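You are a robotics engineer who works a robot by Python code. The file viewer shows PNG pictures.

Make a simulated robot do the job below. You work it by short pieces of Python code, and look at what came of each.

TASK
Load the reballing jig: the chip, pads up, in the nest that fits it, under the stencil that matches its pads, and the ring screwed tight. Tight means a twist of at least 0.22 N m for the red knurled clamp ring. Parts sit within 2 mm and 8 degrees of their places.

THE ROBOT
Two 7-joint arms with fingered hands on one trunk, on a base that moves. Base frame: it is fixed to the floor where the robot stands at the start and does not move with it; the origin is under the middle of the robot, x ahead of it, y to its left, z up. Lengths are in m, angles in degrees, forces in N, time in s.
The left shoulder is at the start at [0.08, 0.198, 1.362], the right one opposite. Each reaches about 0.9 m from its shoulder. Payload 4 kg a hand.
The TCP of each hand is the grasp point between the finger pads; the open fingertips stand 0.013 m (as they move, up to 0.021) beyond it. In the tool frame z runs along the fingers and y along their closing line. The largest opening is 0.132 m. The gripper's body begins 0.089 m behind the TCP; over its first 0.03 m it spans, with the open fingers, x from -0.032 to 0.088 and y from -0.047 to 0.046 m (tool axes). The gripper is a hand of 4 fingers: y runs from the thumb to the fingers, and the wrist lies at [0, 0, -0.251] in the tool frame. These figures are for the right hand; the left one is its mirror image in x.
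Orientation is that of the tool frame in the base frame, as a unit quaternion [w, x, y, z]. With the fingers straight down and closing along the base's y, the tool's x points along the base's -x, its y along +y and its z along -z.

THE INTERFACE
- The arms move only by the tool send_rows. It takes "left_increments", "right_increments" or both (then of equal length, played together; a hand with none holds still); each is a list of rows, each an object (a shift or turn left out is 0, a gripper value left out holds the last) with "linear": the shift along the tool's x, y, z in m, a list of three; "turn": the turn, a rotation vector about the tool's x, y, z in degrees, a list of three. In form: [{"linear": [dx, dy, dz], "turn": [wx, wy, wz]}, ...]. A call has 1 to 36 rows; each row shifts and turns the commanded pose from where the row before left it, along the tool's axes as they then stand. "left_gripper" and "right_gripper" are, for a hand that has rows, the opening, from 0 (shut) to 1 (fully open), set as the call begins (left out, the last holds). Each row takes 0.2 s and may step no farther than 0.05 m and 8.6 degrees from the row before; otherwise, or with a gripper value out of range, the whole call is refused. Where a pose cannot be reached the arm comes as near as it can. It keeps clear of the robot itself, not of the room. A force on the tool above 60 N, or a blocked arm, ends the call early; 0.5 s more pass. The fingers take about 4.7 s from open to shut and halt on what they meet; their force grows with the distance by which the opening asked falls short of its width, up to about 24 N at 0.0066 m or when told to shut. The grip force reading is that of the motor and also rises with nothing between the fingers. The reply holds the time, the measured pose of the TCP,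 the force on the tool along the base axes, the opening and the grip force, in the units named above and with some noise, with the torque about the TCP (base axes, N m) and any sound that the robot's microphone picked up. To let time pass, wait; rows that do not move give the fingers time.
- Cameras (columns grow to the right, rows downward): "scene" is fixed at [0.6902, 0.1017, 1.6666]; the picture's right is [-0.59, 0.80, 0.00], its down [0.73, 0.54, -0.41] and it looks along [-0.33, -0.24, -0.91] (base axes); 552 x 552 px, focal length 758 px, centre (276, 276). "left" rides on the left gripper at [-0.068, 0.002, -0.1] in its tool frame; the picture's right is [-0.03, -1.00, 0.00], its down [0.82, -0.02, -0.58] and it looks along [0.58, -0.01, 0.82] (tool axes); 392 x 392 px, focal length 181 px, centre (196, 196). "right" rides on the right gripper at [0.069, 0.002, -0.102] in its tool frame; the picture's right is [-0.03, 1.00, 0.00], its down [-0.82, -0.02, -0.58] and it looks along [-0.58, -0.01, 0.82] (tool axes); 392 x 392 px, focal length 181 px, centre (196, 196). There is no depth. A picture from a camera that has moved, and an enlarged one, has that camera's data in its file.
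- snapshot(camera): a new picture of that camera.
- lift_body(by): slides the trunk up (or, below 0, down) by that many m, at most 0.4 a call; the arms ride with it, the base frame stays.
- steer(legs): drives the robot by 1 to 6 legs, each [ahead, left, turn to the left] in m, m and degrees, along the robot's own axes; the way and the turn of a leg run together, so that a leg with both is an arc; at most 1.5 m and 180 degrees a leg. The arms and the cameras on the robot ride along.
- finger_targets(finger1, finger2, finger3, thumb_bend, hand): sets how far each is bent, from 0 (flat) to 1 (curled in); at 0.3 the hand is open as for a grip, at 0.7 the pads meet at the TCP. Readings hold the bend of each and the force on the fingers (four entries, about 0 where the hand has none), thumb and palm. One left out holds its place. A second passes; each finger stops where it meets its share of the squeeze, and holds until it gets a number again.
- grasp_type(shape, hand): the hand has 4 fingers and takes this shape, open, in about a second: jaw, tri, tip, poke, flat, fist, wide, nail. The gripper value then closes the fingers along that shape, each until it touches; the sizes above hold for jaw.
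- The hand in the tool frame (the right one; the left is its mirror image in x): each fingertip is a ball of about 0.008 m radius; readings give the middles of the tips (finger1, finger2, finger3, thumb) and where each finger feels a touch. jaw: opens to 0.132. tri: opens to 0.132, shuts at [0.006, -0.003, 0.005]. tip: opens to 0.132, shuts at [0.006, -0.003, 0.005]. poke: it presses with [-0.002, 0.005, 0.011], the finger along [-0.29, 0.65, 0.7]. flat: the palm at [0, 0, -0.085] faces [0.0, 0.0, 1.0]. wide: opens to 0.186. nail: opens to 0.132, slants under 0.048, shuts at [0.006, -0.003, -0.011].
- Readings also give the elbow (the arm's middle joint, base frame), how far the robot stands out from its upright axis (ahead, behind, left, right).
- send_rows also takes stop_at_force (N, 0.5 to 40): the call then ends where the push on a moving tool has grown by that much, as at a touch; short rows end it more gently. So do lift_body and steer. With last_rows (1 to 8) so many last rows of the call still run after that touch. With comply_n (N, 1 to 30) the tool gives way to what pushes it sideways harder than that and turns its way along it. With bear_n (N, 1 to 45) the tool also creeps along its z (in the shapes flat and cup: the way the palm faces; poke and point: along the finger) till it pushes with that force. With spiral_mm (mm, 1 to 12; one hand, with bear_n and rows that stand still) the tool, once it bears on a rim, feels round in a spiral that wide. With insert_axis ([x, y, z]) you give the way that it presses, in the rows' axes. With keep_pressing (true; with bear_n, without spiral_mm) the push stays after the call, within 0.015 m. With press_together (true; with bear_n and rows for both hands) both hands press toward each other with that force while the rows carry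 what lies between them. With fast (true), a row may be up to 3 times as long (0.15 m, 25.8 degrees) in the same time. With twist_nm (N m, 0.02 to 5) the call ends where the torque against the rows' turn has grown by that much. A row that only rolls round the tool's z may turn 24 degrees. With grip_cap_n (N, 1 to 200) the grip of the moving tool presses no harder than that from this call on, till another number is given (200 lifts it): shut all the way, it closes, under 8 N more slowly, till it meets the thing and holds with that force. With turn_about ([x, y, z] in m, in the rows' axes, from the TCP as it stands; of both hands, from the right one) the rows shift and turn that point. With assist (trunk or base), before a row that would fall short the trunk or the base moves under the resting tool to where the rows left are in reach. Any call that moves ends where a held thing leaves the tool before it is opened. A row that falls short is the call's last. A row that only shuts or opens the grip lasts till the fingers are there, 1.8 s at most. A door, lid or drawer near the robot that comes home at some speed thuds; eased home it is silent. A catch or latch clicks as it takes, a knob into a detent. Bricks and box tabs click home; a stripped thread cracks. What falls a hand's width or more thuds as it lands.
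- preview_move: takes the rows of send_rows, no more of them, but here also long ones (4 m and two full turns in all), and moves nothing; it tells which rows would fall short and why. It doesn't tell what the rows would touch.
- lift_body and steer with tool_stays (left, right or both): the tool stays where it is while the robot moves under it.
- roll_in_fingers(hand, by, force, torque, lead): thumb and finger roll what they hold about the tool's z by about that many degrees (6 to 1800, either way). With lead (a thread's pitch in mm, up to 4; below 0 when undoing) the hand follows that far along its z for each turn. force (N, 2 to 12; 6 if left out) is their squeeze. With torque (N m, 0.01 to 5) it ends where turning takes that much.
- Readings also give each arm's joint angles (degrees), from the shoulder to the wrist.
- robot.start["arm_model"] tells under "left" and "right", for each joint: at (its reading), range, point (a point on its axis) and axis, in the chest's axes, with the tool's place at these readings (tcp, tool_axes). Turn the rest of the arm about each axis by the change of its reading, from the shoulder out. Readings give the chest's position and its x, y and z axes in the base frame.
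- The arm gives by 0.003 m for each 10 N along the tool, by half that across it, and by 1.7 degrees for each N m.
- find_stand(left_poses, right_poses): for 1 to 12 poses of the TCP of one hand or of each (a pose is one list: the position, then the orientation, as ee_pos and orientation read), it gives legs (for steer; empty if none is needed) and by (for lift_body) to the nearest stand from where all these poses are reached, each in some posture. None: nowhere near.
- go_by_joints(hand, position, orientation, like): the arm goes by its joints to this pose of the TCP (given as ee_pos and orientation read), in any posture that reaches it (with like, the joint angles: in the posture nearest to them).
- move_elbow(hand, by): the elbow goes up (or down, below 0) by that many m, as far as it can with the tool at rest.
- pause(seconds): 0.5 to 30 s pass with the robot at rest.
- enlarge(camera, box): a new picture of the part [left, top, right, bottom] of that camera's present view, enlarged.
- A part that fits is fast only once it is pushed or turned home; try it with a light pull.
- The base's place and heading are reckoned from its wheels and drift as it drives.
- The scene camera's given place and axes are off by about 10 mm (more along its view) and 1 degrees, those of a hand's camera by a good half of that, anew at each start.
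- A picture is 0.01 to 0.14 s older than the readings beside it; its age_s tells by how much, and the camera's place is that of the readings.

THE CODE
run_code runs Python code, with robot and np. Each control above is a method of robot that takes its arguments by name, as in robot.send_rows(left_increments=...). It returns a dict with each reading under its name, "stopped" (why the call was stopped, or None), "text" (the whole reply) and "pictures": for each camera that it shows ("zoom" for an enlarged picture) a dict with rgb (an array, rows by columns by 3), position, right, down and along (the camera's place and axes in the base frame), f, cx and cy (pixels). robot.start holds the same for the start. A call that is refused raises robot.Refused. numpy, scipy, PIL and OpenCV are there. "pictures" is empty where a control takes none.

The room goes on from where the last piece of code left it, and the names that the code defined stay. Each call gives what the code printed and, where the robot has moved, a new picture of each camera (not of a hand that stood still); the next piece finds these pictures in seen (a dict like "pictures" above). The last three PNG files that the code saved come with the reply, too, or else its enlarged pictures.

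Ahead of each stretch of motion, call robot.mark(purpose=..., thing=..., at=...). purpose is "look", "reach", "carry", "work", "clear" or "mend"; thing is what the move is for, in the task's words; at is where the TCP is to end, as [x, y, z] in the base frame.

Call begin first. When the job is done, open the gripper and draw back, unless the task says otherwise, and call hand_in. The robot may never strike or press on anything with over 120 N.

Request:
begin()

```text
The code runs in /workdir/runs/start0.
time_s: 0.0
left_ee_pos: [0.3094, 0.0713, 1.0134]
left_orientation: [-0.001, 0.0, 1.0, 0.0]
left_force: [-0.1, -0.8, 0.1]
left_ft_torque: [-0.03, -0.02, 0.03]
left_finger_gap: 0.1318
left_grasp_force: 0.1
left_shape: jaw
left_bend: [0.3, 0.3, 0.3, 0.3]
left_finger forces: [0.1, 0.0, 0.1, 0.0, 0.0, 0.1]
left_fingertips: [[-0.0179, 0.0729, 0.0055], [0.0183, 0.0742, 0.0056], [0.0173, -0.0747, 0.005], [-0.018, -0.0746, 0.0048]]
left_joint angles: [-28.8, -62.1, 94.7, 84.1, 110.6, 158.7, -130.6]
left_elbow: [0.0574, 0.2116, 1.1612]
right_ee_pos: [0.3377, -0.1936, 1.0138]
right_orientation: [-0.001, -0.001, 1.0, 0.0]
right_force: [-0.2, 0.8, -0.1]
right_ft_torque: [0.02, 0.03, 0.01]
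right_finger_gap: 0.1316
right_grasp_force: 0.0
right_shape: jaw
right_bend: [0.3, 0.3, 0.3, 0.3]
right_finger forces: [0.0, 0.0, 0.0, 0.1, 0.0, 0.1]
right_fingertips: [[0.0184, 0.0742, 0.0055], [-0.0179, 0.0747, 0.0049], [-0.0183, -0.0736, 0.0056], [0.0187, -0.0742, 0.005]]
right_joint angles: [-1.1, -60.9, 91.7, 87.2, 106.0, 163.7, 17.1]
right_elbow: [0.0515, -0.1983, 1.1529]
trunk travel left (down, up): [-0.772, 0.068]
robot x, y, heading: [0.0024, 0.0019, 0.0]
stands out: [0.404, 0.275, 0.346, 0.275]
chest position: [0.0012, -0.0003, 1.362]
chest axes: [[1.0, 0.0, -0.0006], [0.0, 1.0, 0.0001], [0.0006, -0.0001, 1.0]]
at 0 s; pictures: scene, right, left
```

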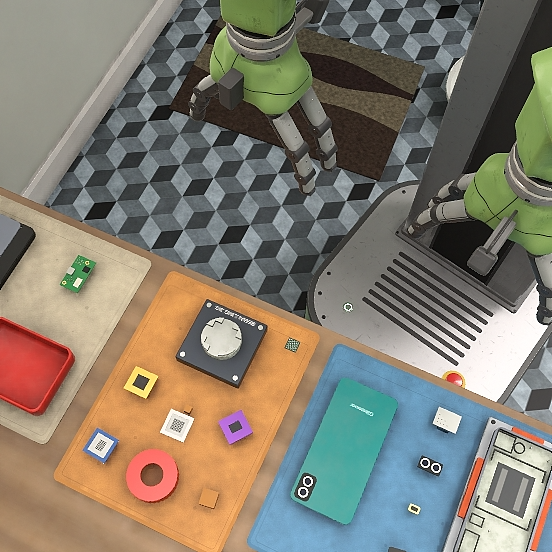

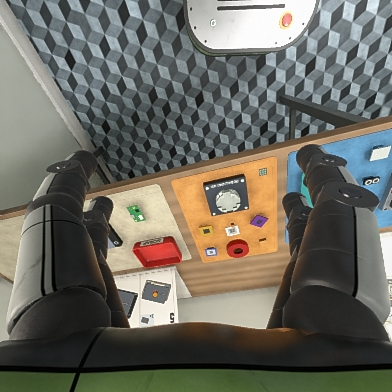

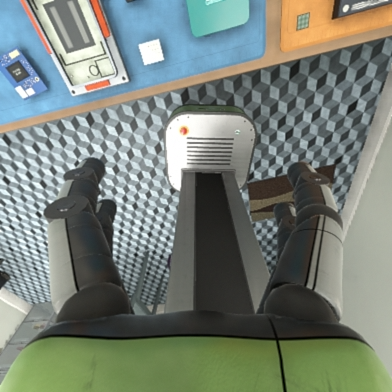

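```python
import numpy as np, cv2
from PIL import Image
print(robot.start.keys())
for k,v in robot.start['pictures'].items():
    print(k,{a:b for a,b in v.items() if a!='rgb'})
print(robot.start['arm_model'])
r=robot.enlarge(camera='scene',box=[50,270,330,550])
z=r['pictures']['zoom']; print({a:b for a,b in z.items() if a!='rgb'}, z['rgb'].shape)
print(r['text'])
```

```text
dict_keys(['stopped', 'text', 'time_s', 'left_ee_pos', 'left_orientation', 'left_force', 'left_ft_torque', 'left_finger_gap', 'left_grasp_force', 'left_shape', 'left_bend', 'left_finger forces', 'left_fingertips', 'left_joint angles', 'left_elbow', 'right_ee_pos', 'right_orientation', 'right_force', 'right_ft_torque', 'right_finger_gap', 'right_grasp_force', 'right_shape', 'right_bend', 'right_finger forces', 'right_fingertips', 'right_joint angles', 'right_elbow', 'trunk travel left (down, up)', 'robot x, y, heading', 'stands out', 'chest position', 'chest axes', 'pictures', 'arm_model'])
scene {'position': array([0.6902, 0.1017, 1.6666]), 'right': array([-0.5939,  0.8045,  0.    ]), 'down': array([ 0.734 ,  0.5419, -0.4095]), 'along': array([-0.3295, -0.2432, -0.9123]), 'f': 758.3, 'cx': 276.0, 'cy': 276.0, 'age_s': 0.101}
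right {'position': array([ 0.268 , -0.1919,  1.1154]), 'right': array([2.590e-02, 9.997e-01, 1.000e-04]), 'down': array([ 0.8165, -0.0212,  0.577 ]), 'along': array([ 0.5768, -0.0149, -0.8167]), 'f': 180.8, 'cx': 196.0, 'cy': 196.0, 'age_s': 0.107}
left {'position': array([0.3774, 0.074 , 1.1153]), 'right': array([ 0.0246, -0.9997, -0.0016]), 'down': array([-0.8155, -0.021 ,  0.5784]), 'along': array([-0.5782, -0.0129, -0.8158]), 'f': 180.8, 'cx': 196.0, 'cy': 196.0, 'age_s': 0.082}
{'left': {'at': [-28.8, -62.13, 94.7, 84.08, 110.58, 158.74, -130.63], 'range': [[-107.0, 107.0], [-66.0, 124.0], [-26.0, 95.0], [2.0, 147.0], [-164.0, 164.0], [-164.0, 164.0], [-172.0, 172.0]], 'point': [[0.0791, 0.1977, 0.1002], [0.0792, 0.1977, 0.0002], [-0.0508, 0.2692, -0.0784], [0.0551, 0.211, -0.2005], [0.1457, 0.1612, -0.1888], [0.3081, 0.0719, -0.0957], [0.3082, 0.0719, -0.1657]], 'axis': [[-0.0006, 0.0001, 1.0], [-0.4817, -0.8763, -0.0002], [-0.4817, -0.8763, -0.0002], [-0.4817, -0.8763, -0.0002], [-0.7829, 0.4305, -0.4491], [-0.5641, 0.6573, 0.4997], [-0.0005, 0.0002, 1.0]], 'slides': [False, False, False, False, False, False, False], 'tcp': [0.3083, 0.0718, -0.347], 'tool_axes': [[-1.0, 0.0001, -0.0005], [0.0001, 1.0, -0.0002], [0.0005, -0.0002, -1.0]]}, 'right': {'at': [-1.15, -60.88, 91.7, 87.19, 105.98, 163.7, 17.13], 'range': [[-107.0, 107.0], [-66.0, 124.0], [-26.0, 95.0], [2.0, 147.0], [-164.0, 164.0], [-164.0, 164.0], [-172.0, 172.0]], 'point': [[0.0791, -0.1973, 0.1003], [0.0792, -0.1974, 0.0002], [-0.0674, -0.2003, -0.0816], [0.0496, -0.198, -0.2073], [0.1527, -0.1959, -0.1932], [0.3358, -0.1922, -0.0956], [0.3358, -0.1922, -0.1656]], 'axis': [[0.0006, -0.0001, -1.0], [0.02, -0.9998, 0.0001], [0.02, -0.9998, 0.0001], [0.02, -0.9998, 0.0001], [0.8824, 0.0177, 0.4702], [0.8279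, 0.2549, -0.4995], [0.0008, -0.0001, -1.0]], 'slides': [False, False, False, False, False, False, False], 'tcp': [0.336, -0.1923, -0.347], 'tool_axes': [[-1.0, 0.0, -0.0008], [0.0, 1.0, -0.0001], [0.0008, -0.0001, -1.0]]}}
{'position': array([0.6902, 0.1017, 1.6666]), 'right': array([-0.5939,  0.8045,  0.    ]), 'down': array([ 0.734 ,  0.5419, -0.4095]), 'along': array([-0.3295, -0.2432, -0.9123]), 'f': 1494.9, 'cx': 445.5, 'cy': 11.8, 'age_s': 0.101} (552, 552, 3)
1.97 times; it has an f, cx and cy of its own
at 0 s; pictures: 002_zoom.png
```

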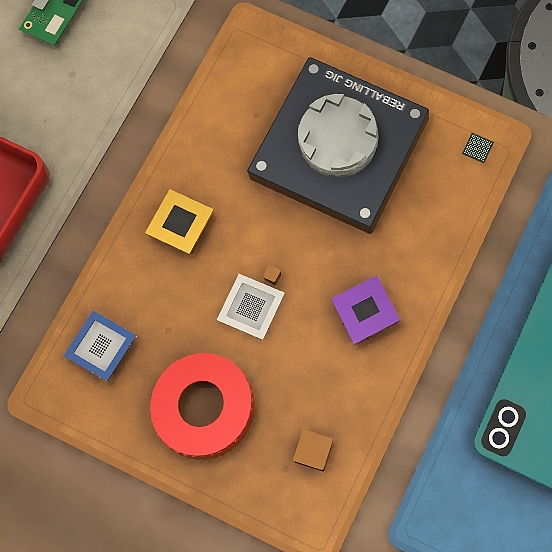

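```python
Z={}
def zoom(cam,cx,cy,w,name=None):
    r=robot.enlarge(camera=cam,box=[int(cx-w/2),int(cy-w/2),int(cx+w/2),int(cy+w/2)])
    z=r['pictures']['zoom']
    if name: Z[name]=z
    return z
items={'chip':(292,345,40),'jig':(222,340,100),'yellow':(141,382,46),'purple':(236,427,46),'white':(177,424,46),'blue':(101,445,46),'ring':(152,476,70),'brown':(209,498,46)}
for k,(a,b,w) in items.items():
    z=zoom('scene',a,b,w,k); print(k,z['rgb'].shape,z['f'],z['cx'],z['cy'])
def save(name,*ims):
    Image.fromarray(np.hstack(ims)).save(name)
save('a.png',Z['chip']['rgb'],Z['white']['rgb'],Z['blue']['rgb'])
save('b.png',Z['yellow']['rgb'],Z['purple']['rgb'],Z['brown']['rgb'])
save('c.png',Z['jig']['rgb'],Z['ring']['rgb'])
```

```text
chip (552, 552, 3) 10464.6 55.2 -676.2
jig (552, 552, 3) 4185.8 574.1 -77.3
yellow (552, 552, 3) 9099.6 1896.0 -996.0
purple (552, 552, 3) 9099.6 756.0 -1536.0
white (552, 552, 3) 9099.6 1464.0 -1500.0
blue (552, 552, 3) 9099.6 2376.0 -1752.0
ring (552, 552, 3) 5979.8 1253.8 -1301.1
brown (552, 552, 3) 9099.6 1080.0 -2388.0
at 0 s; pictures: a.png, b.png, c.png
```

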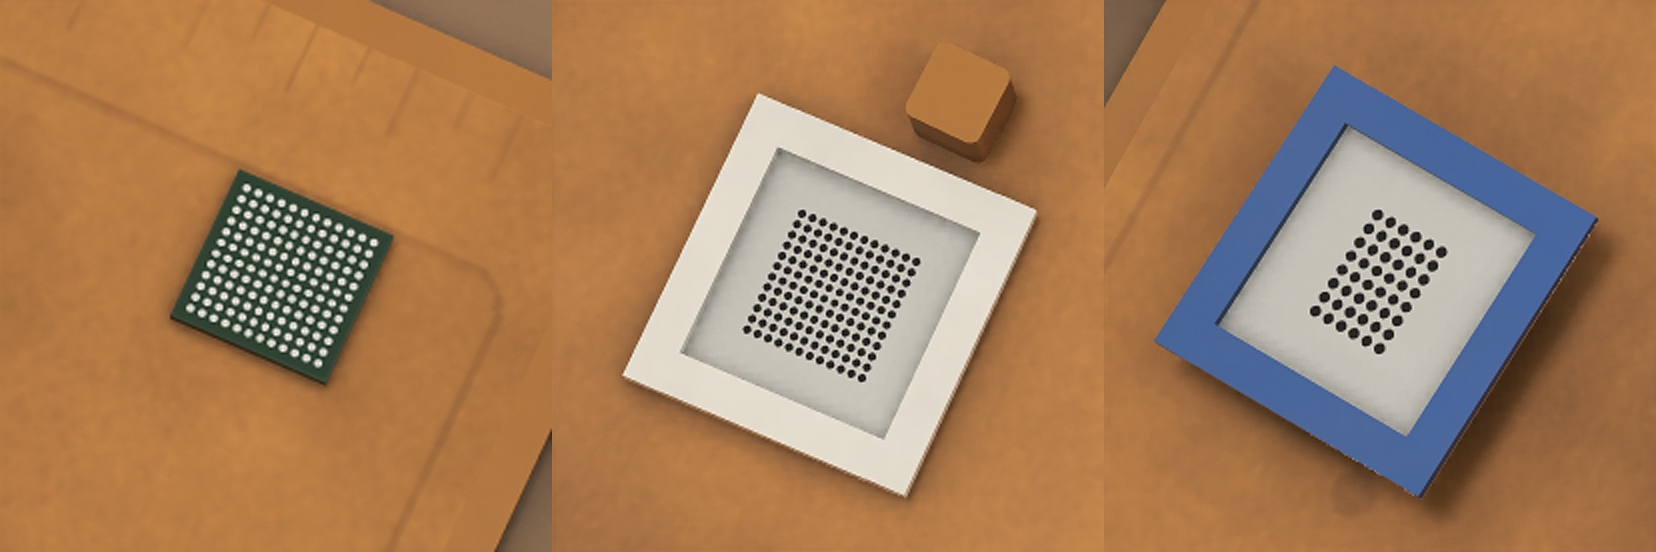

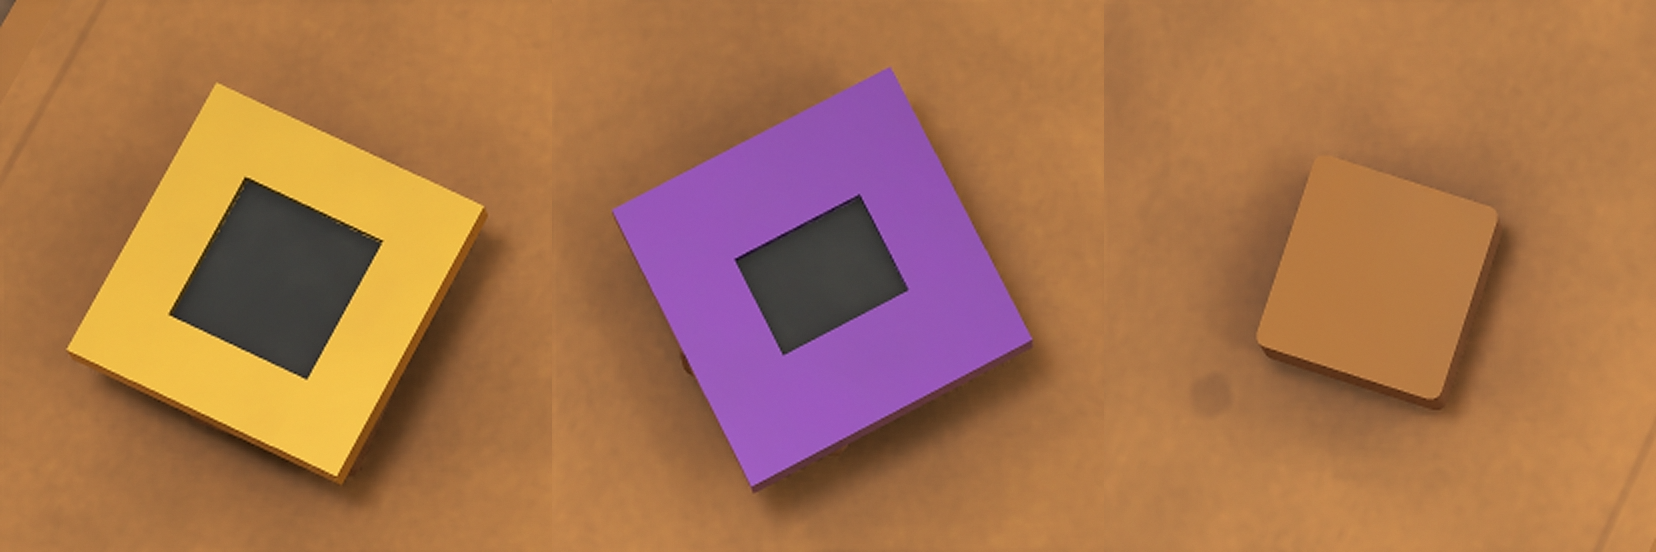

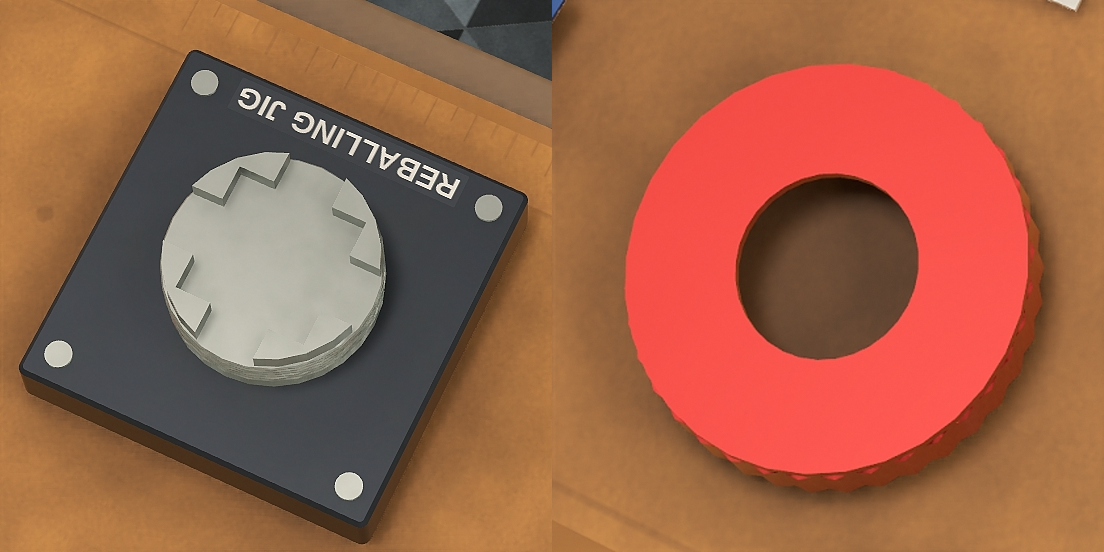

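```python
z=zoom('right',232,212,120,'r_all')
z=zoom('right',226,196,64,'r_jig')
z=zoom('right',234,236,66,'r_parts')
z=zoom('right',262,174,30,'r_chip')
z=zoom('left',320,33,66,'l_chip')
z=zoom('left',304,22,30,'l_chip2')
save('a.png',Z['r_all']['rgb'],Z['r_jig']['rgb'])
save('b.png',Z['r_parts']['rgb'],Z['r_chip']['rgb'])
save('c.png',Z['l_chip']['rgb'],Z['l_chip2']['rgb'])
for k in ['r_all','r_jig','r_parts','r_chip','l_chip','l_chip2']: print(k,{a:b for a,b in Z[k].items() if a!='rgb'})
```

```text
r_all {'position': array([ 0.268 , -0.1919,  1.1154]), 'right': array([2.590e-02, 9.997e-01, 1.000e-04]), 'down': array([ 0.8165, -0.0212,  0.577 ]), 'along': array([ 0.5768, -0.0149, -0.8167]), 'f': 590.6, 'cx': 78.4, 'cy': 143.7, 'age_s': 0.107}
r_jig {'position': array([ 0.268 , -0.1919,  1.1154]), 'right': array([2.590e-02, 9.997e-01, 1.000e-04]), 'down': array([ 0.8165, -0.0212,  0.577 ]), 'along': array([ 0.5768, -0.0149, -0.8167]), 'f': 1107.4, 'cx': 12.2, 'cy': 196.0, 'age_s': 0.107}
r_parts {'position': array([ 0.268 , -0.1919,  1.1154]), 'right': array([2.590e-02, 9.997e-01, 1.000e-04]), 'down': array([ 0.8165, -0.0212,  0.577 ]), 'along': array([ 0.5768, -0.0149, -0.8167]), 'f': 1073.9, 'cx': -29.7, 'cy': -41.6, 'age_s': 0.107}
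r_chip {'position': array([ 0.268 , -0.1919,  1.1154]), 'right': array([2.590e-02, 9.997e-01, 1.000e-04]), 'down': array([ 0.8165, -0.0212,  0.577 ]), 'along': array([ 0.5768, -0.0149, -0.8167]), 'f': 2362.5, 'cx': -666.4, 'cy': 483.5, 'age_s': 0.107}
l_chip {'position': array([0.3774, 0.074 , 1.1153]), 'right': array([ 0.0246, -0.9997, -0.0016]), 'down': array([-0.8155, -0.021 ,  0.5784]), 'along': array([-0.5782, -0.0129, -0.8158]), 'f': 1073.9, 'cx': -540.5, 'cy': 1164.1, 'age_s': 0.082}
l_chip2 {'position': array([0.3774, 0.074 , 1.1153]), 'right': array([ 0.0246, -0.9997, -0.0016]), 'down': array([-0.8155, -0.021 ,  0.5784]), 'along': array([-0.5782, -0.0129, -0.8158]), 'f': 2362.5, 'cx': -1215.2, 'cy': 2469.6, 'age_s': 0.082}
at 0 s; pictures: a.png, b.png, c.png
```

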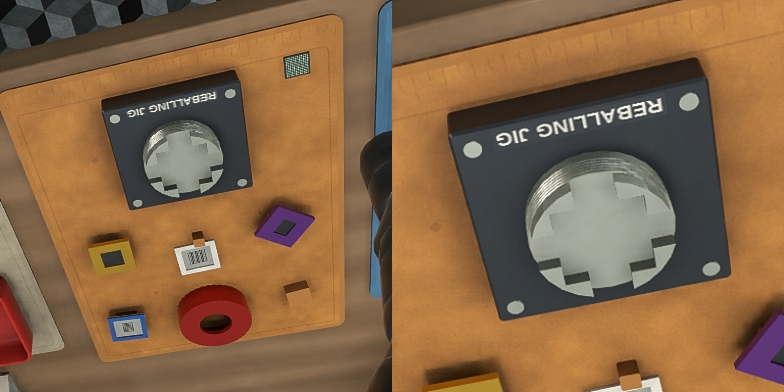

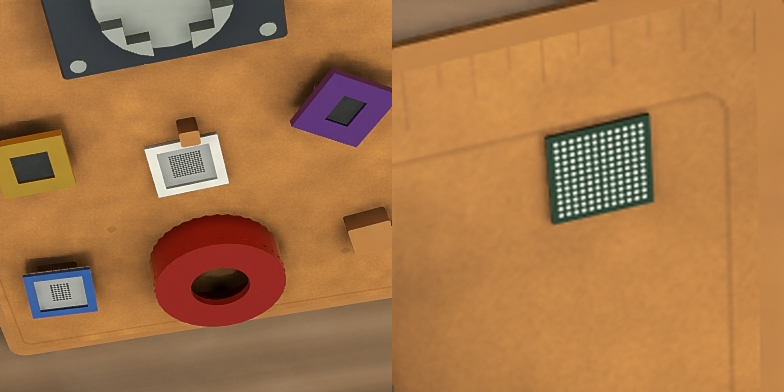

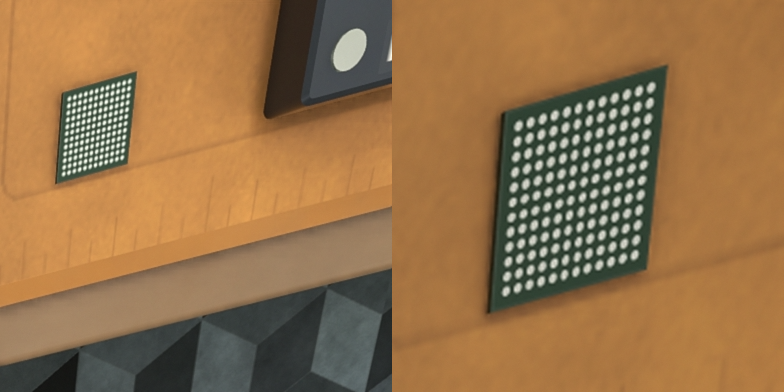

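```python
def ray(p,u,v):
    d=p['right']*(u-p['cx'])/p['f']+p['down']*(v-p['cy'])/p['f']+p['along']
    return np.array(p['position']),d/np.linalg.norm(d)
def tri(obs):
    A=np.zeros((3,3));b=np.zeros(3);rs=[]
    for n,u,v in obs:
        o,d=ray(Z[n],u,v);M=np.eye(3)-np.outer(d,d);A+=M;b+=M@o;rs.append((o,M))
    X=np.linalg.solve(A,b)
    return X,[round(1000*np.linalg.norm(M@(X-o)),1) for o,M in rs]
OBS={
'chipA':[('chip',239,170),('r_chip',153,138),('l_chip2',255,268)],
'chipB':[('chip',393,236),('r_chip',257,116),('l_chip2',99,312)],
'chipC':[('chip',326,378),('r_chip',262,202),('l_chip2',113,111)],
'chipD':[('chip',171,314),('r_chip',161,224),('l_chip2',276,65)],
'sA':[('jig',204.5,82),('r_jig',81,149.5)],
'sB':[('jig',488.5,208),('r_jig',297,102),('l_chip',349,50)],
'sC':[('jig',349,486),('r_jig',319,269)],
'sD':[('jig',58,354),('r_jig',123.5,307)],
'wA':[('white',206,94),('r_parts',145,148)],
'wB':[('white',485,210),('r_parts',218,135)],
'wC':[('white',353,494),('r_parts',229,183)],
'wD':[('white',71,374),('r_parts',157,197)],
'yB':[('yellow',485,207),('r_parts',62,135)],
'yC':[('yellow',339,477),('r_parts',76,186)],
'yD':[('yellow',67,349),('r_parts',2,198)],
}
np.set_printoptions(precision=4,suppress=True,linewidth=160)
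for k,o in OBS.items(): print(k,*tri(o))
for k in ['chipA','chipB','chipC','chipD','sB']: print(k,*tri(OBS[k][1:]))
```

```text
chipA [ 0.4296 -0.0715  0.7943] [np.float64(2.7), np.float64(4.5), np.float64(5.5)]
chipB [ 0.4262 -0.0568  0.7944] [np.float64(2.8), np.float64(4.4), np.float64(5.8)]
chipC [ 0.4406 -0.0535  0.7946] [np.float64(2.4), np.float64(4.4), np.float64(5.7)]
chipD [ 0.444  -0.0681  0.7946] [np.float64(2.5), np.float64(4.5), np.float64(5.5)]
sA [ 0.4621 -0.1716  0.813 ] [np.float64(3.3), np.float64(3.3)]
sB [ 0.445  -0.1038  0.8087] [np.float64(2.5), np.float64(4.9), np.float64(5.2)]
sC [ 0.5155 -0.0887  0.812 ] [np.float64(1.9), np.float64(1.9)]
sD [ 0.5295 -0.1566  0.8138] [np.float64(2.4), np.float64(2.4)]
wA [ 0.5861 -0.1276  0.8012] [np.float64(1.1), np.float64(1.1)]
wB [ 0.579  -0.0987  0.8016] [np.float64(1.2), np.float64(1.2)]
wC [ 0.6075 -0.0913  0.8015] [np.float64(0.8), np.float64(0.8)]
wD [ 0.6148 -0.1206  0.8017] [np.float64(1.2), np.float64(1.2)]
yB [ 0.5666 -0.1621  0.8122] [np.float64(1.9), np.float64(1.9)]
yC [ 0.5955 -0.1559  0.8123] [np.float64(1.7), np.float64(1.7)]
yD [ 0.6014 -0.1856  0.8124] [np.float64(2.1), np.float64(2.1)]
chipA [ 0.4277 -0.0726  0.7978] [np.float64(4.6), np.float64(4.6)]
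chipB [ 0.4241 -0.058   0.7983] [np.float64(4.7), np.float64(4.7)]
chipC [ 0.4385 -0.0544  0.7982] [np.float64(4.7), np.float64(4.7)]
chipD [ 0.442  -0.069   0.7981] [np.float64(4.7), np.float64(4.7)]
sB [ 0.4437 -0.1048  0.811 ] [np.float64(4.8), np.float64(4.8)]
at 0 s; pictures: none, as the robot has not moved
```

```python
import time
def mosaic(cam,x0,y0,nx,ny):
    T=56 if cam!='scene' else 92
    rows=[];first=None;P=[]
    for j in range(ny):
        row=[]
        for i in range(nx):
            z=robot.enlarge(camera=cam,box=[x0+i*T,y0+j*T,x0+(i+1)*T,y0+(j+1)*T])['pictures']['zoom']
            if first is None: first=dict(z)
            P.append(np.r_[z['position'],z['right'],z['along']])
            row.append(z['rgb'])
        rows.append(np.hstack(row))
    first['rgb']=np.vstack(rows); first['spread']=np.ptp(np.array(P),axis=0)
    s=7 if cam!='scene' else 6; c=196 if cam!='scene' else 276
    first['cx']=(c-x0)*s; first['cy']=(c-y0)*s
    return first
t=time.time()
Z['R0']=mosaic('right',168,154,2,2); print(time.time()-t)
Z['S0']=mosaic('scene',60,270,3,3); print(time.time()-t)
for k in ['R0','S0']:
    print({a:b for a,b in Z[k].items() if a!='rgb'}); save(k+'.png',Z[k]['rgb'])
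r=robot.snapshot(camera='right'); print(r.keys(), r['text'])
```

```text
2.0764544010162354
7.4643449783325195
{'position': array([ 0.268 , -0.1919,  1.1154]), 'right': array([0.0259, 0.9997, 0.0001]), 'down': array([ 0.8165, -0.0212,  0.577 ]), 'along': array([ 0.5768, -0.0149, -0.8167]), 'f': 1265.6, 'cx': 196, 'cy': 294, 'age_s': 0.107, 'spread': array([0., 0., 0., 0., 0., 0., 0., 0., 0.])}
{'position': array([0.6902, 0.1017, 1.6666]), 'right': array([-0.5939,  0.8045,  0.    ]), 'down': array([ 0.734 ,  0.5419, -0.4095]), 'along': array([-0.3295, -0.2432, -0.9123]), 'f': 4549.8, 'cx': 1296, 'cy': 36, 'age_s': 0.101, 'spread': array([0., 0., 0., 0., 0., 0., 0., 0., 0.])}
dict_keys(['stopped', 'text', 'taken', 'pictures']) taken
at 0 s; pictures: R0.png, S0.png
```

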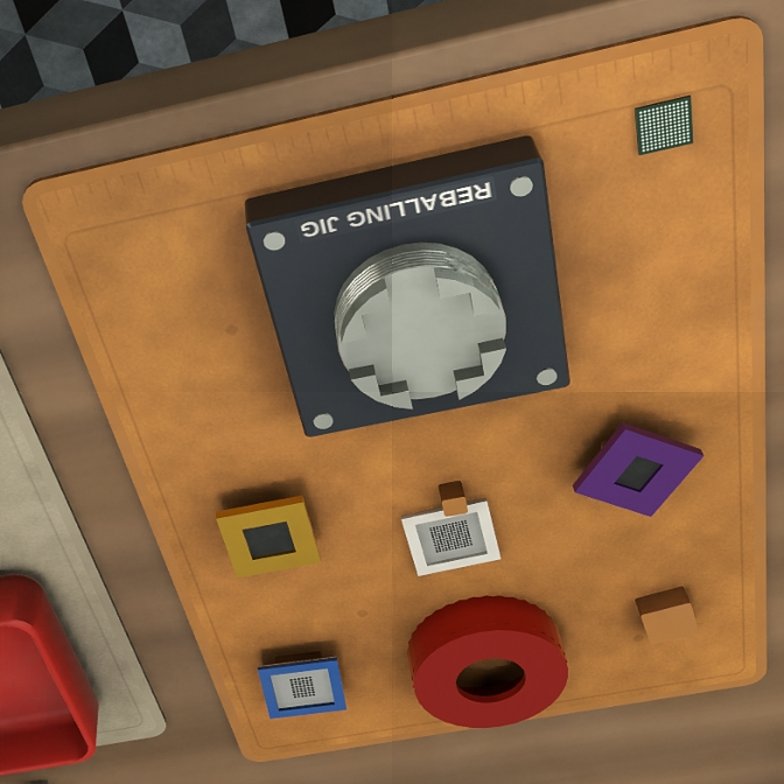

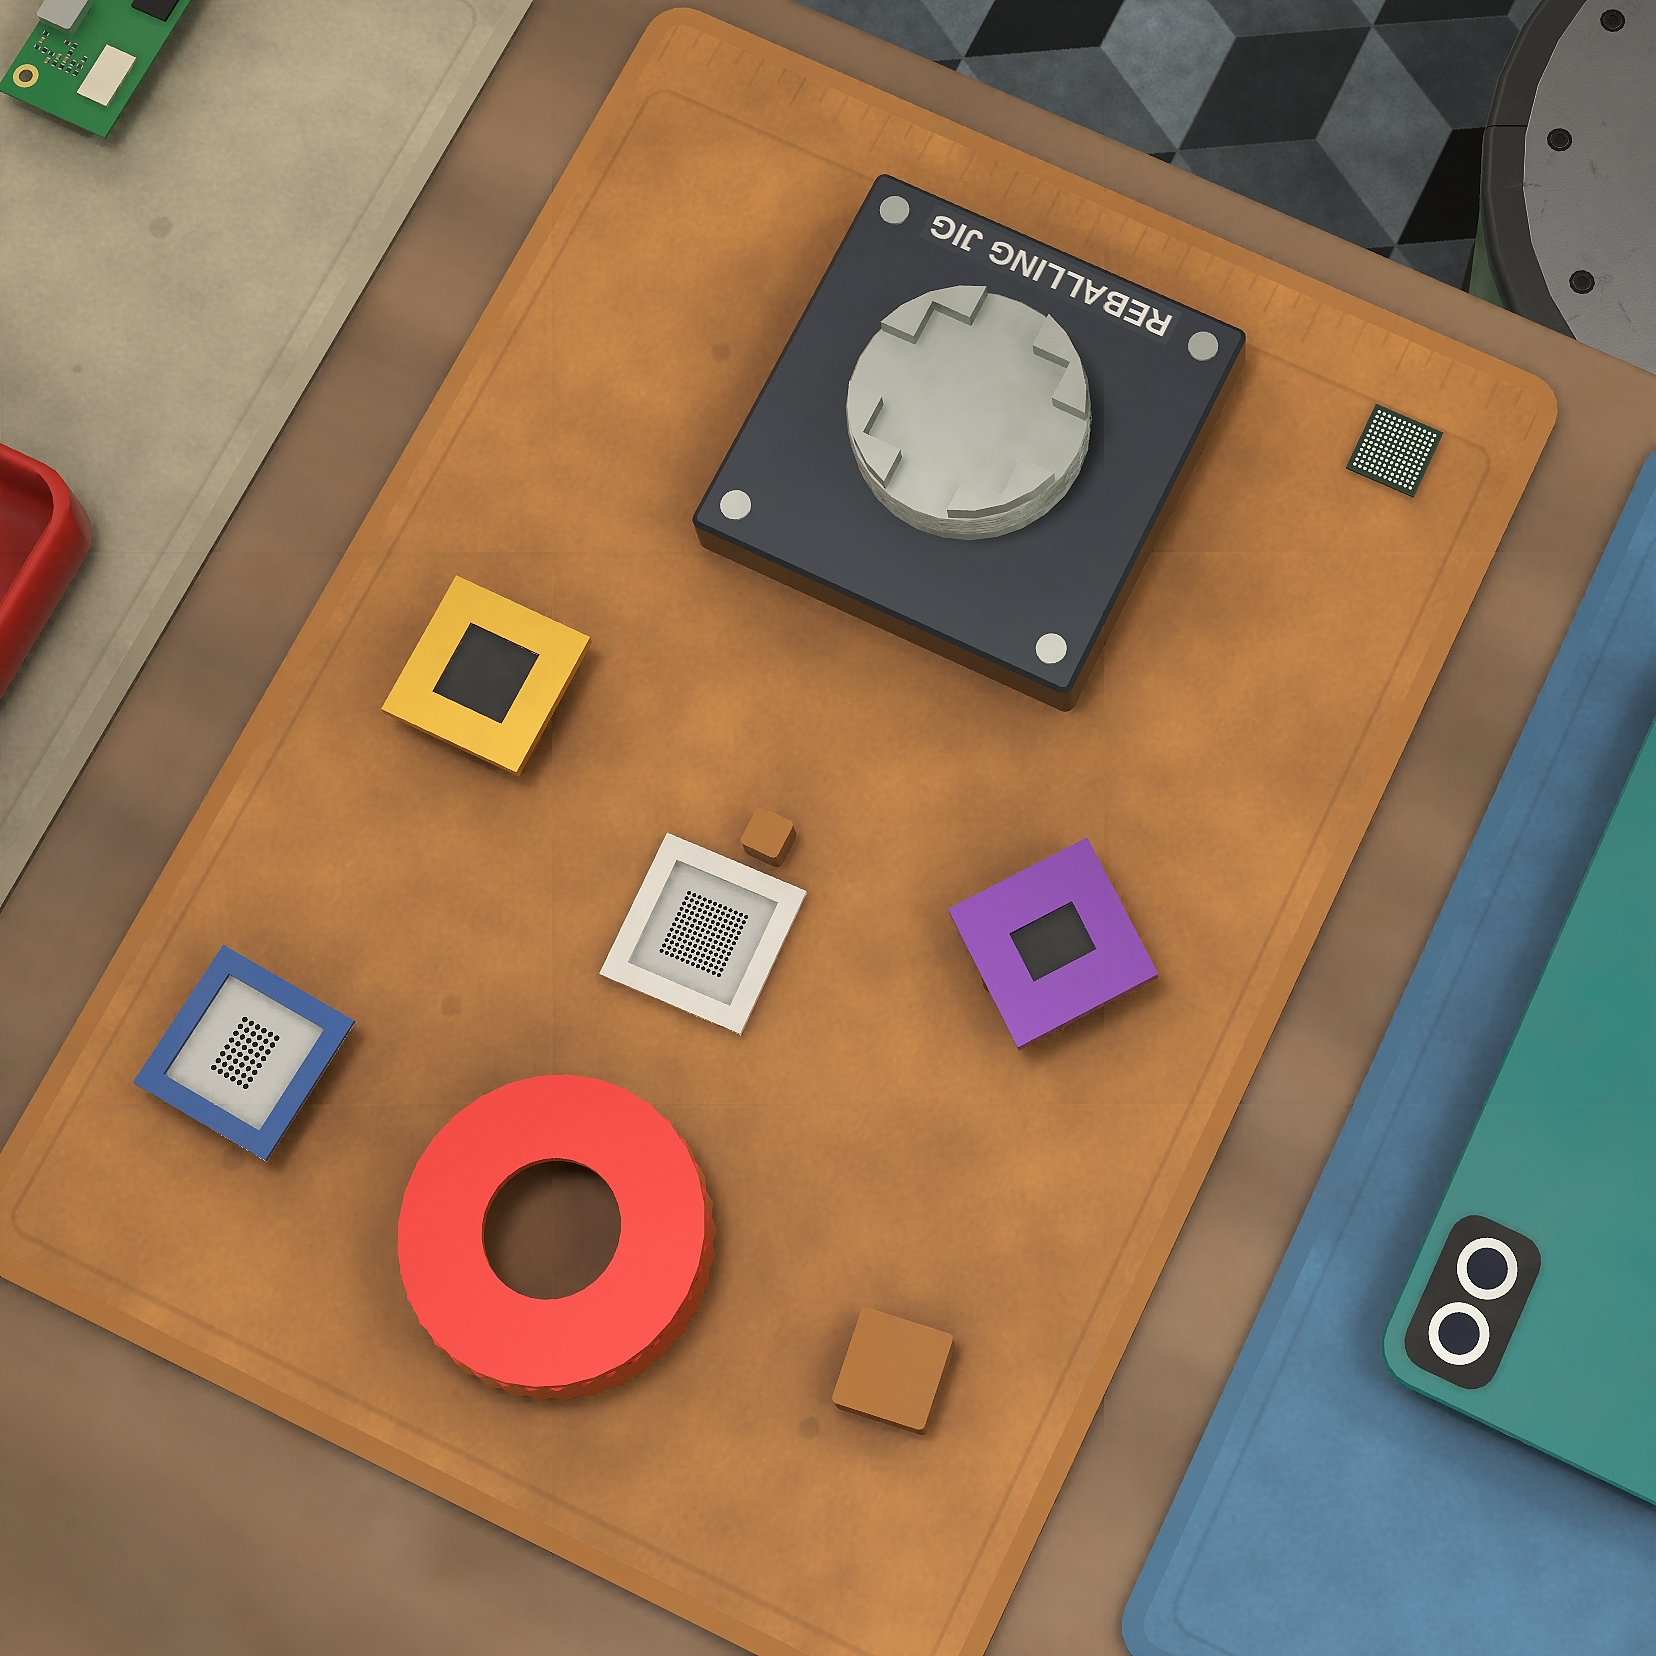

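```python
from scipy.spatial.transform import Rotation as Rot, Slerp
def q2R(q): return Rot.from_quat([q[1],q[2],q[3],q[0]]).as_matrix()
def R2q(R):
    q=Rot.from_matrix(R).as_quat(); return [q[3],q[0],q[1],q[2]]
def Rz(a): return Rot.from_euler('z',a,degrees=True).as_matrix()
D0=np.diag([-1.,1,-1])
def Ryaw(a): return Rz(a)@D0
def yawof(R):
    M=R@D0; return np.degrees(np.arctan2(M[1,0],M[0,0]))
last=robot.start; LOG=[last]
def pose(r=None):
    r=r or last
    return np.array(r['right_ee_pos']),q2R(r['right_orientation'])
def upd(r,show=True):
    global last
    last=r; LOG.append({k:v for k,v in r.items() if k!='pictures'})
    if show:
        p,R=pose(r)
        print('t',r['time_s'],'stopped',r['stopped'],'pos',p,'yaw %.2f'%yawof(R),'zax',R[:,2],'F',r['right_force'],'T',r['right_ft_torque'],'gap',r['right_finger_gap'],'gf',r['right_grasp_force'],'ff',r['right_finger forces'])
        print('   tips',r['right_fingertips'],'joints',r['right_joint angles'])
        ex=[l for l in r['text'].split('\n') if not l.startswith(('left_','right_ee','right_ori','right_force:','right_ft_torque:','right_finger','right_grasp','right_shape','right_bend','right_joint','right_elbow','time_s','chest','stands','robot x','trunk travel'))]
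        print('   ',ex)
    return r
def rows_from_poses(p0,R0,poses):
    rows=[]
    for p,R in poses:
        rows.append({'linear':[float(x) for x in R0.T@(p-p0)],'turn':[float(x) for x in Rot.from_matrix(R0.T@R).as_rotvec(degrees=True)]})
        p0,R0=p,R
    return rows
def path(p0,R0,pts,R1,step=0.025,astep=6,n=None,ease=True):
    # Bezier curve through control points, eased
    C=np.array([p0]+[np.array(p,float) for p in pts])
    ts=np.linspace(0,1,400)
    from math import comb
    m=len(C)-1
    B=sum(np.outer(comb(m,i)*ts**i*(1-ts)**(m-i),C[i]) for i in range(m+1))
    s=np.r_[0,np.cumsum(np.linalg.norm(np.diff(B,axis=0),axis=1))]
    ang=np.degrees(Rot.from_matrix(R0.T@R1).magnitude())
    if n is None: n=max(1,int(np.ceil(max(s[-1]/step,ang/astep)*(1.3 if ease else 1))))
    u=np.arange(1,n+1)/n
    if ease: u=0.4*u+0.6*(3*u**2-2*u**3)
    sl=Slerp([0,1],Rot.from_matrix([R0,R1]))
    return [(np.array([np.interp(x*s[-1],s,B[:,k]) for k in range(3)]),sl(min(x,1)).as_matrix()) for x in u]
def plan(pts,yaw,**k):
    p0,R0=pose()
    R1=Ryaw(yaw) if np.isscalar(yaw) else yaw
    return rows_from_poses(p0,R0,path(p0,R0,pts,R1,**k))
robot.mark(purpose='reach',thing='yellow nest',at=[0.588,-0.172,0.81])
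r=upd(robot.grasp_type(shape='nail',hand='right'))
print(r['text'])
print(robot.preview_move(right_increments=plan([[0.588,-0.172,0.81]],12))['text'])
z=robot.snapshot(camera='right')['pictures']['right']
```

```text
t 0.9 stopped None pos [ 0.3377 -0.1936  1.0138] yaw 0.11 zax [-0.002 -0.    -1.   ] F [0.5, 0.2, 0.7] T [-0.01, 0.02, 0.02] gap 0.1316 gf 0.1 ff [0.0, 0.1, 0.0, 0.1, 0.1, 0.1]
   tips [[0.0184, 0.0742, 0.0055], [-0.0179, 0.0747, 0.0049], [-0.0183, -0.0736, 0.0056], [0.0187, -0.0742, 0.005]] joints [-1.1, -60.9, 91.7, 87.2, 106.0, 163.7, 17.1]
    []
time_s: 0.9
left_ee_pos: [0.3094, 0.0713, 1.0134]
left_orientation: [-0.001, 0.0, 1.0, 0.0]
left_force: [0.3, -0.3, 0.2]
left_ft_torque: [0.02, -0.01, 0.01]
left_finger_gap: 0.1318
left_grasp_force: 0.0
left_shape: jaw
left_bend: [0.3, 0.3, 0.3, 0.3]
left_finger forces: [0.0, 0.1, 0.0, 0.1, 0.0, 0.0]
left_fingertips: [[-0.0179, 0.0729, 0.0055], [0.0183, 0.0742, 0.0056], [0.0173, -0.0747, 0.005], [-0.018, -0.0746, 0.0048]]
left_joint angles: [-28.8, -62.1, 94.7, 84.1, 110.6, 158.7, -130.6]
left_elbow: [0.0574, 0.2116, 1.1612]
right_ee_pos: [0.3377, -0.1936, 1.0138]
right_orientation: [-0.001, -0.001, 1.0, 0.0]
right_force: [0.5, 0.2, 0.7]
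right_ft_torque: [-0.01, 0.02, 0.02]
right_finger_gap: 0.1316
right_grasp_force: 0.1
right_shape: nail
right_bend: [0.3, 0.3, 0.3, 0.3]
right_finger forces: [0.0, 0.1, 0.0, 0.1, 0.1, 0.1]
right_fingertips: [[0.0184, 0.0742, 0.0055], [-0.0179, 0.0747, 0.0049], [-0.0183, -0.0736, 0.0056], [0.0187, -0.0742, 0.005]]
right_joint angles: [-1.1, -60.9, 91.7, 87.2, 106.0, 163.7, 17.1]
right_elbow: [0.0515, -0.1983, 1.1529]
trunk travel left (down, up): [-0.772, 0.068]
robot x, y, heading: [0.0024, 0.0019, 0.0]
stands out: [0.404, 0.275, 0.346, 0.275]
chest position: [0.0012, -0.0003, 1.362]
chest axes: [[1.0, 0.0, -0.0006], [0.0, 1.0, 0.0001], [0.0006, -0.0001, 1.0]]
every row is in reach
right fingertips at the last pose, as now bent (base frame): [[0.555, -0.102, 0.807], [0.59, -0.095, 0.807], [0.62, -0.24, 0.807], [0.585, -0.247, 0.807]]
at 1 s; pictures: scene
```

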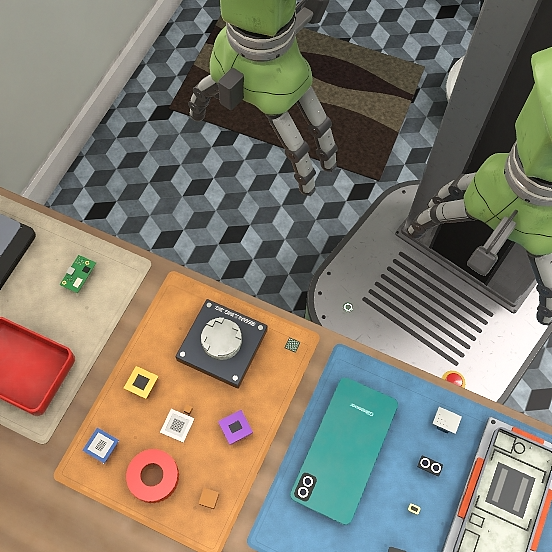

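```python
Z['R0f']=mosaic('right',42,126,6,2); Z['R0f']['read']=LOG[-1]; Z['R0']['read']=LOG[-1]
robot.mark(purpose='reach',thing='yellow nest',at=[0.50,-0.175,0.915])
r=upd(robot.send_rows(right_increments=plan([[0.50,-0.175,0.915]],12,n=14),right_gripper=0.042/0.132))
save('a.png',Z['R0f']['rgb'])
```

```text
t 4.8 stopped None pos [ 0.5008 -0.1729  0.9162] yaw 11.59 zax [-0.0062  0.0014 -1.    ] F [0.1, 0.3, -0.2] T [-0.01, 0.0, 0.02] gap 0.039 gf 0.0 ff [0.0, 0.0, 0.1, 0.0, 0.0, 0.0]
   tips [[0.0182, 0.0293, -0.0106], [-0.0174, 0.029, -0.0111], [-0.0176, -0.0287, -0.0107], [0.0185, -0.0294, -0.0112]] joints [-3.3, -11.3, 60.0, 58.0, 129.0, 136.0, 30.6]
    ["right joints allow a turn about the tool's z of: [160.0, -210.0]"]
at 5 s; pictures: scene, right
```

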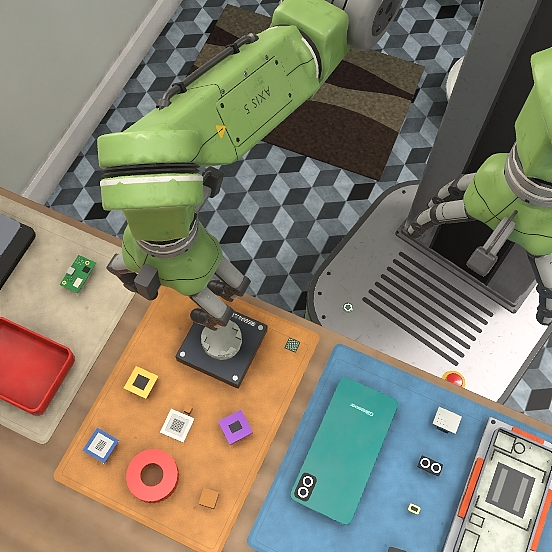

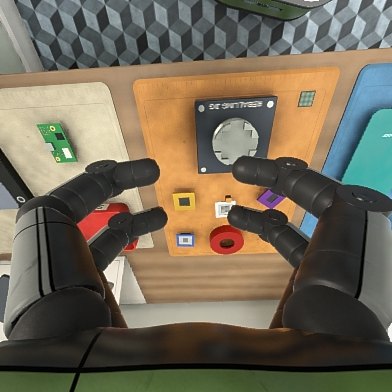

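```python
Z['R1']=mosaic('right',112,84,4,3); Z['R1']['read']=LOG[-1]
save('R1.png',Z['R1']['rgb'])
z=zoom('scene',185,280,170,'s_hand'); z2=zoom('scene',215,305,80,'s_hand2')
save('h1.png',z['rgb'],z2['rgb'])
save('R0f.png',Z['R0f']['rgb'][:, :2000])
```

```text
at 5 s; pictures: R1.png, h1.png, R0f.png
```

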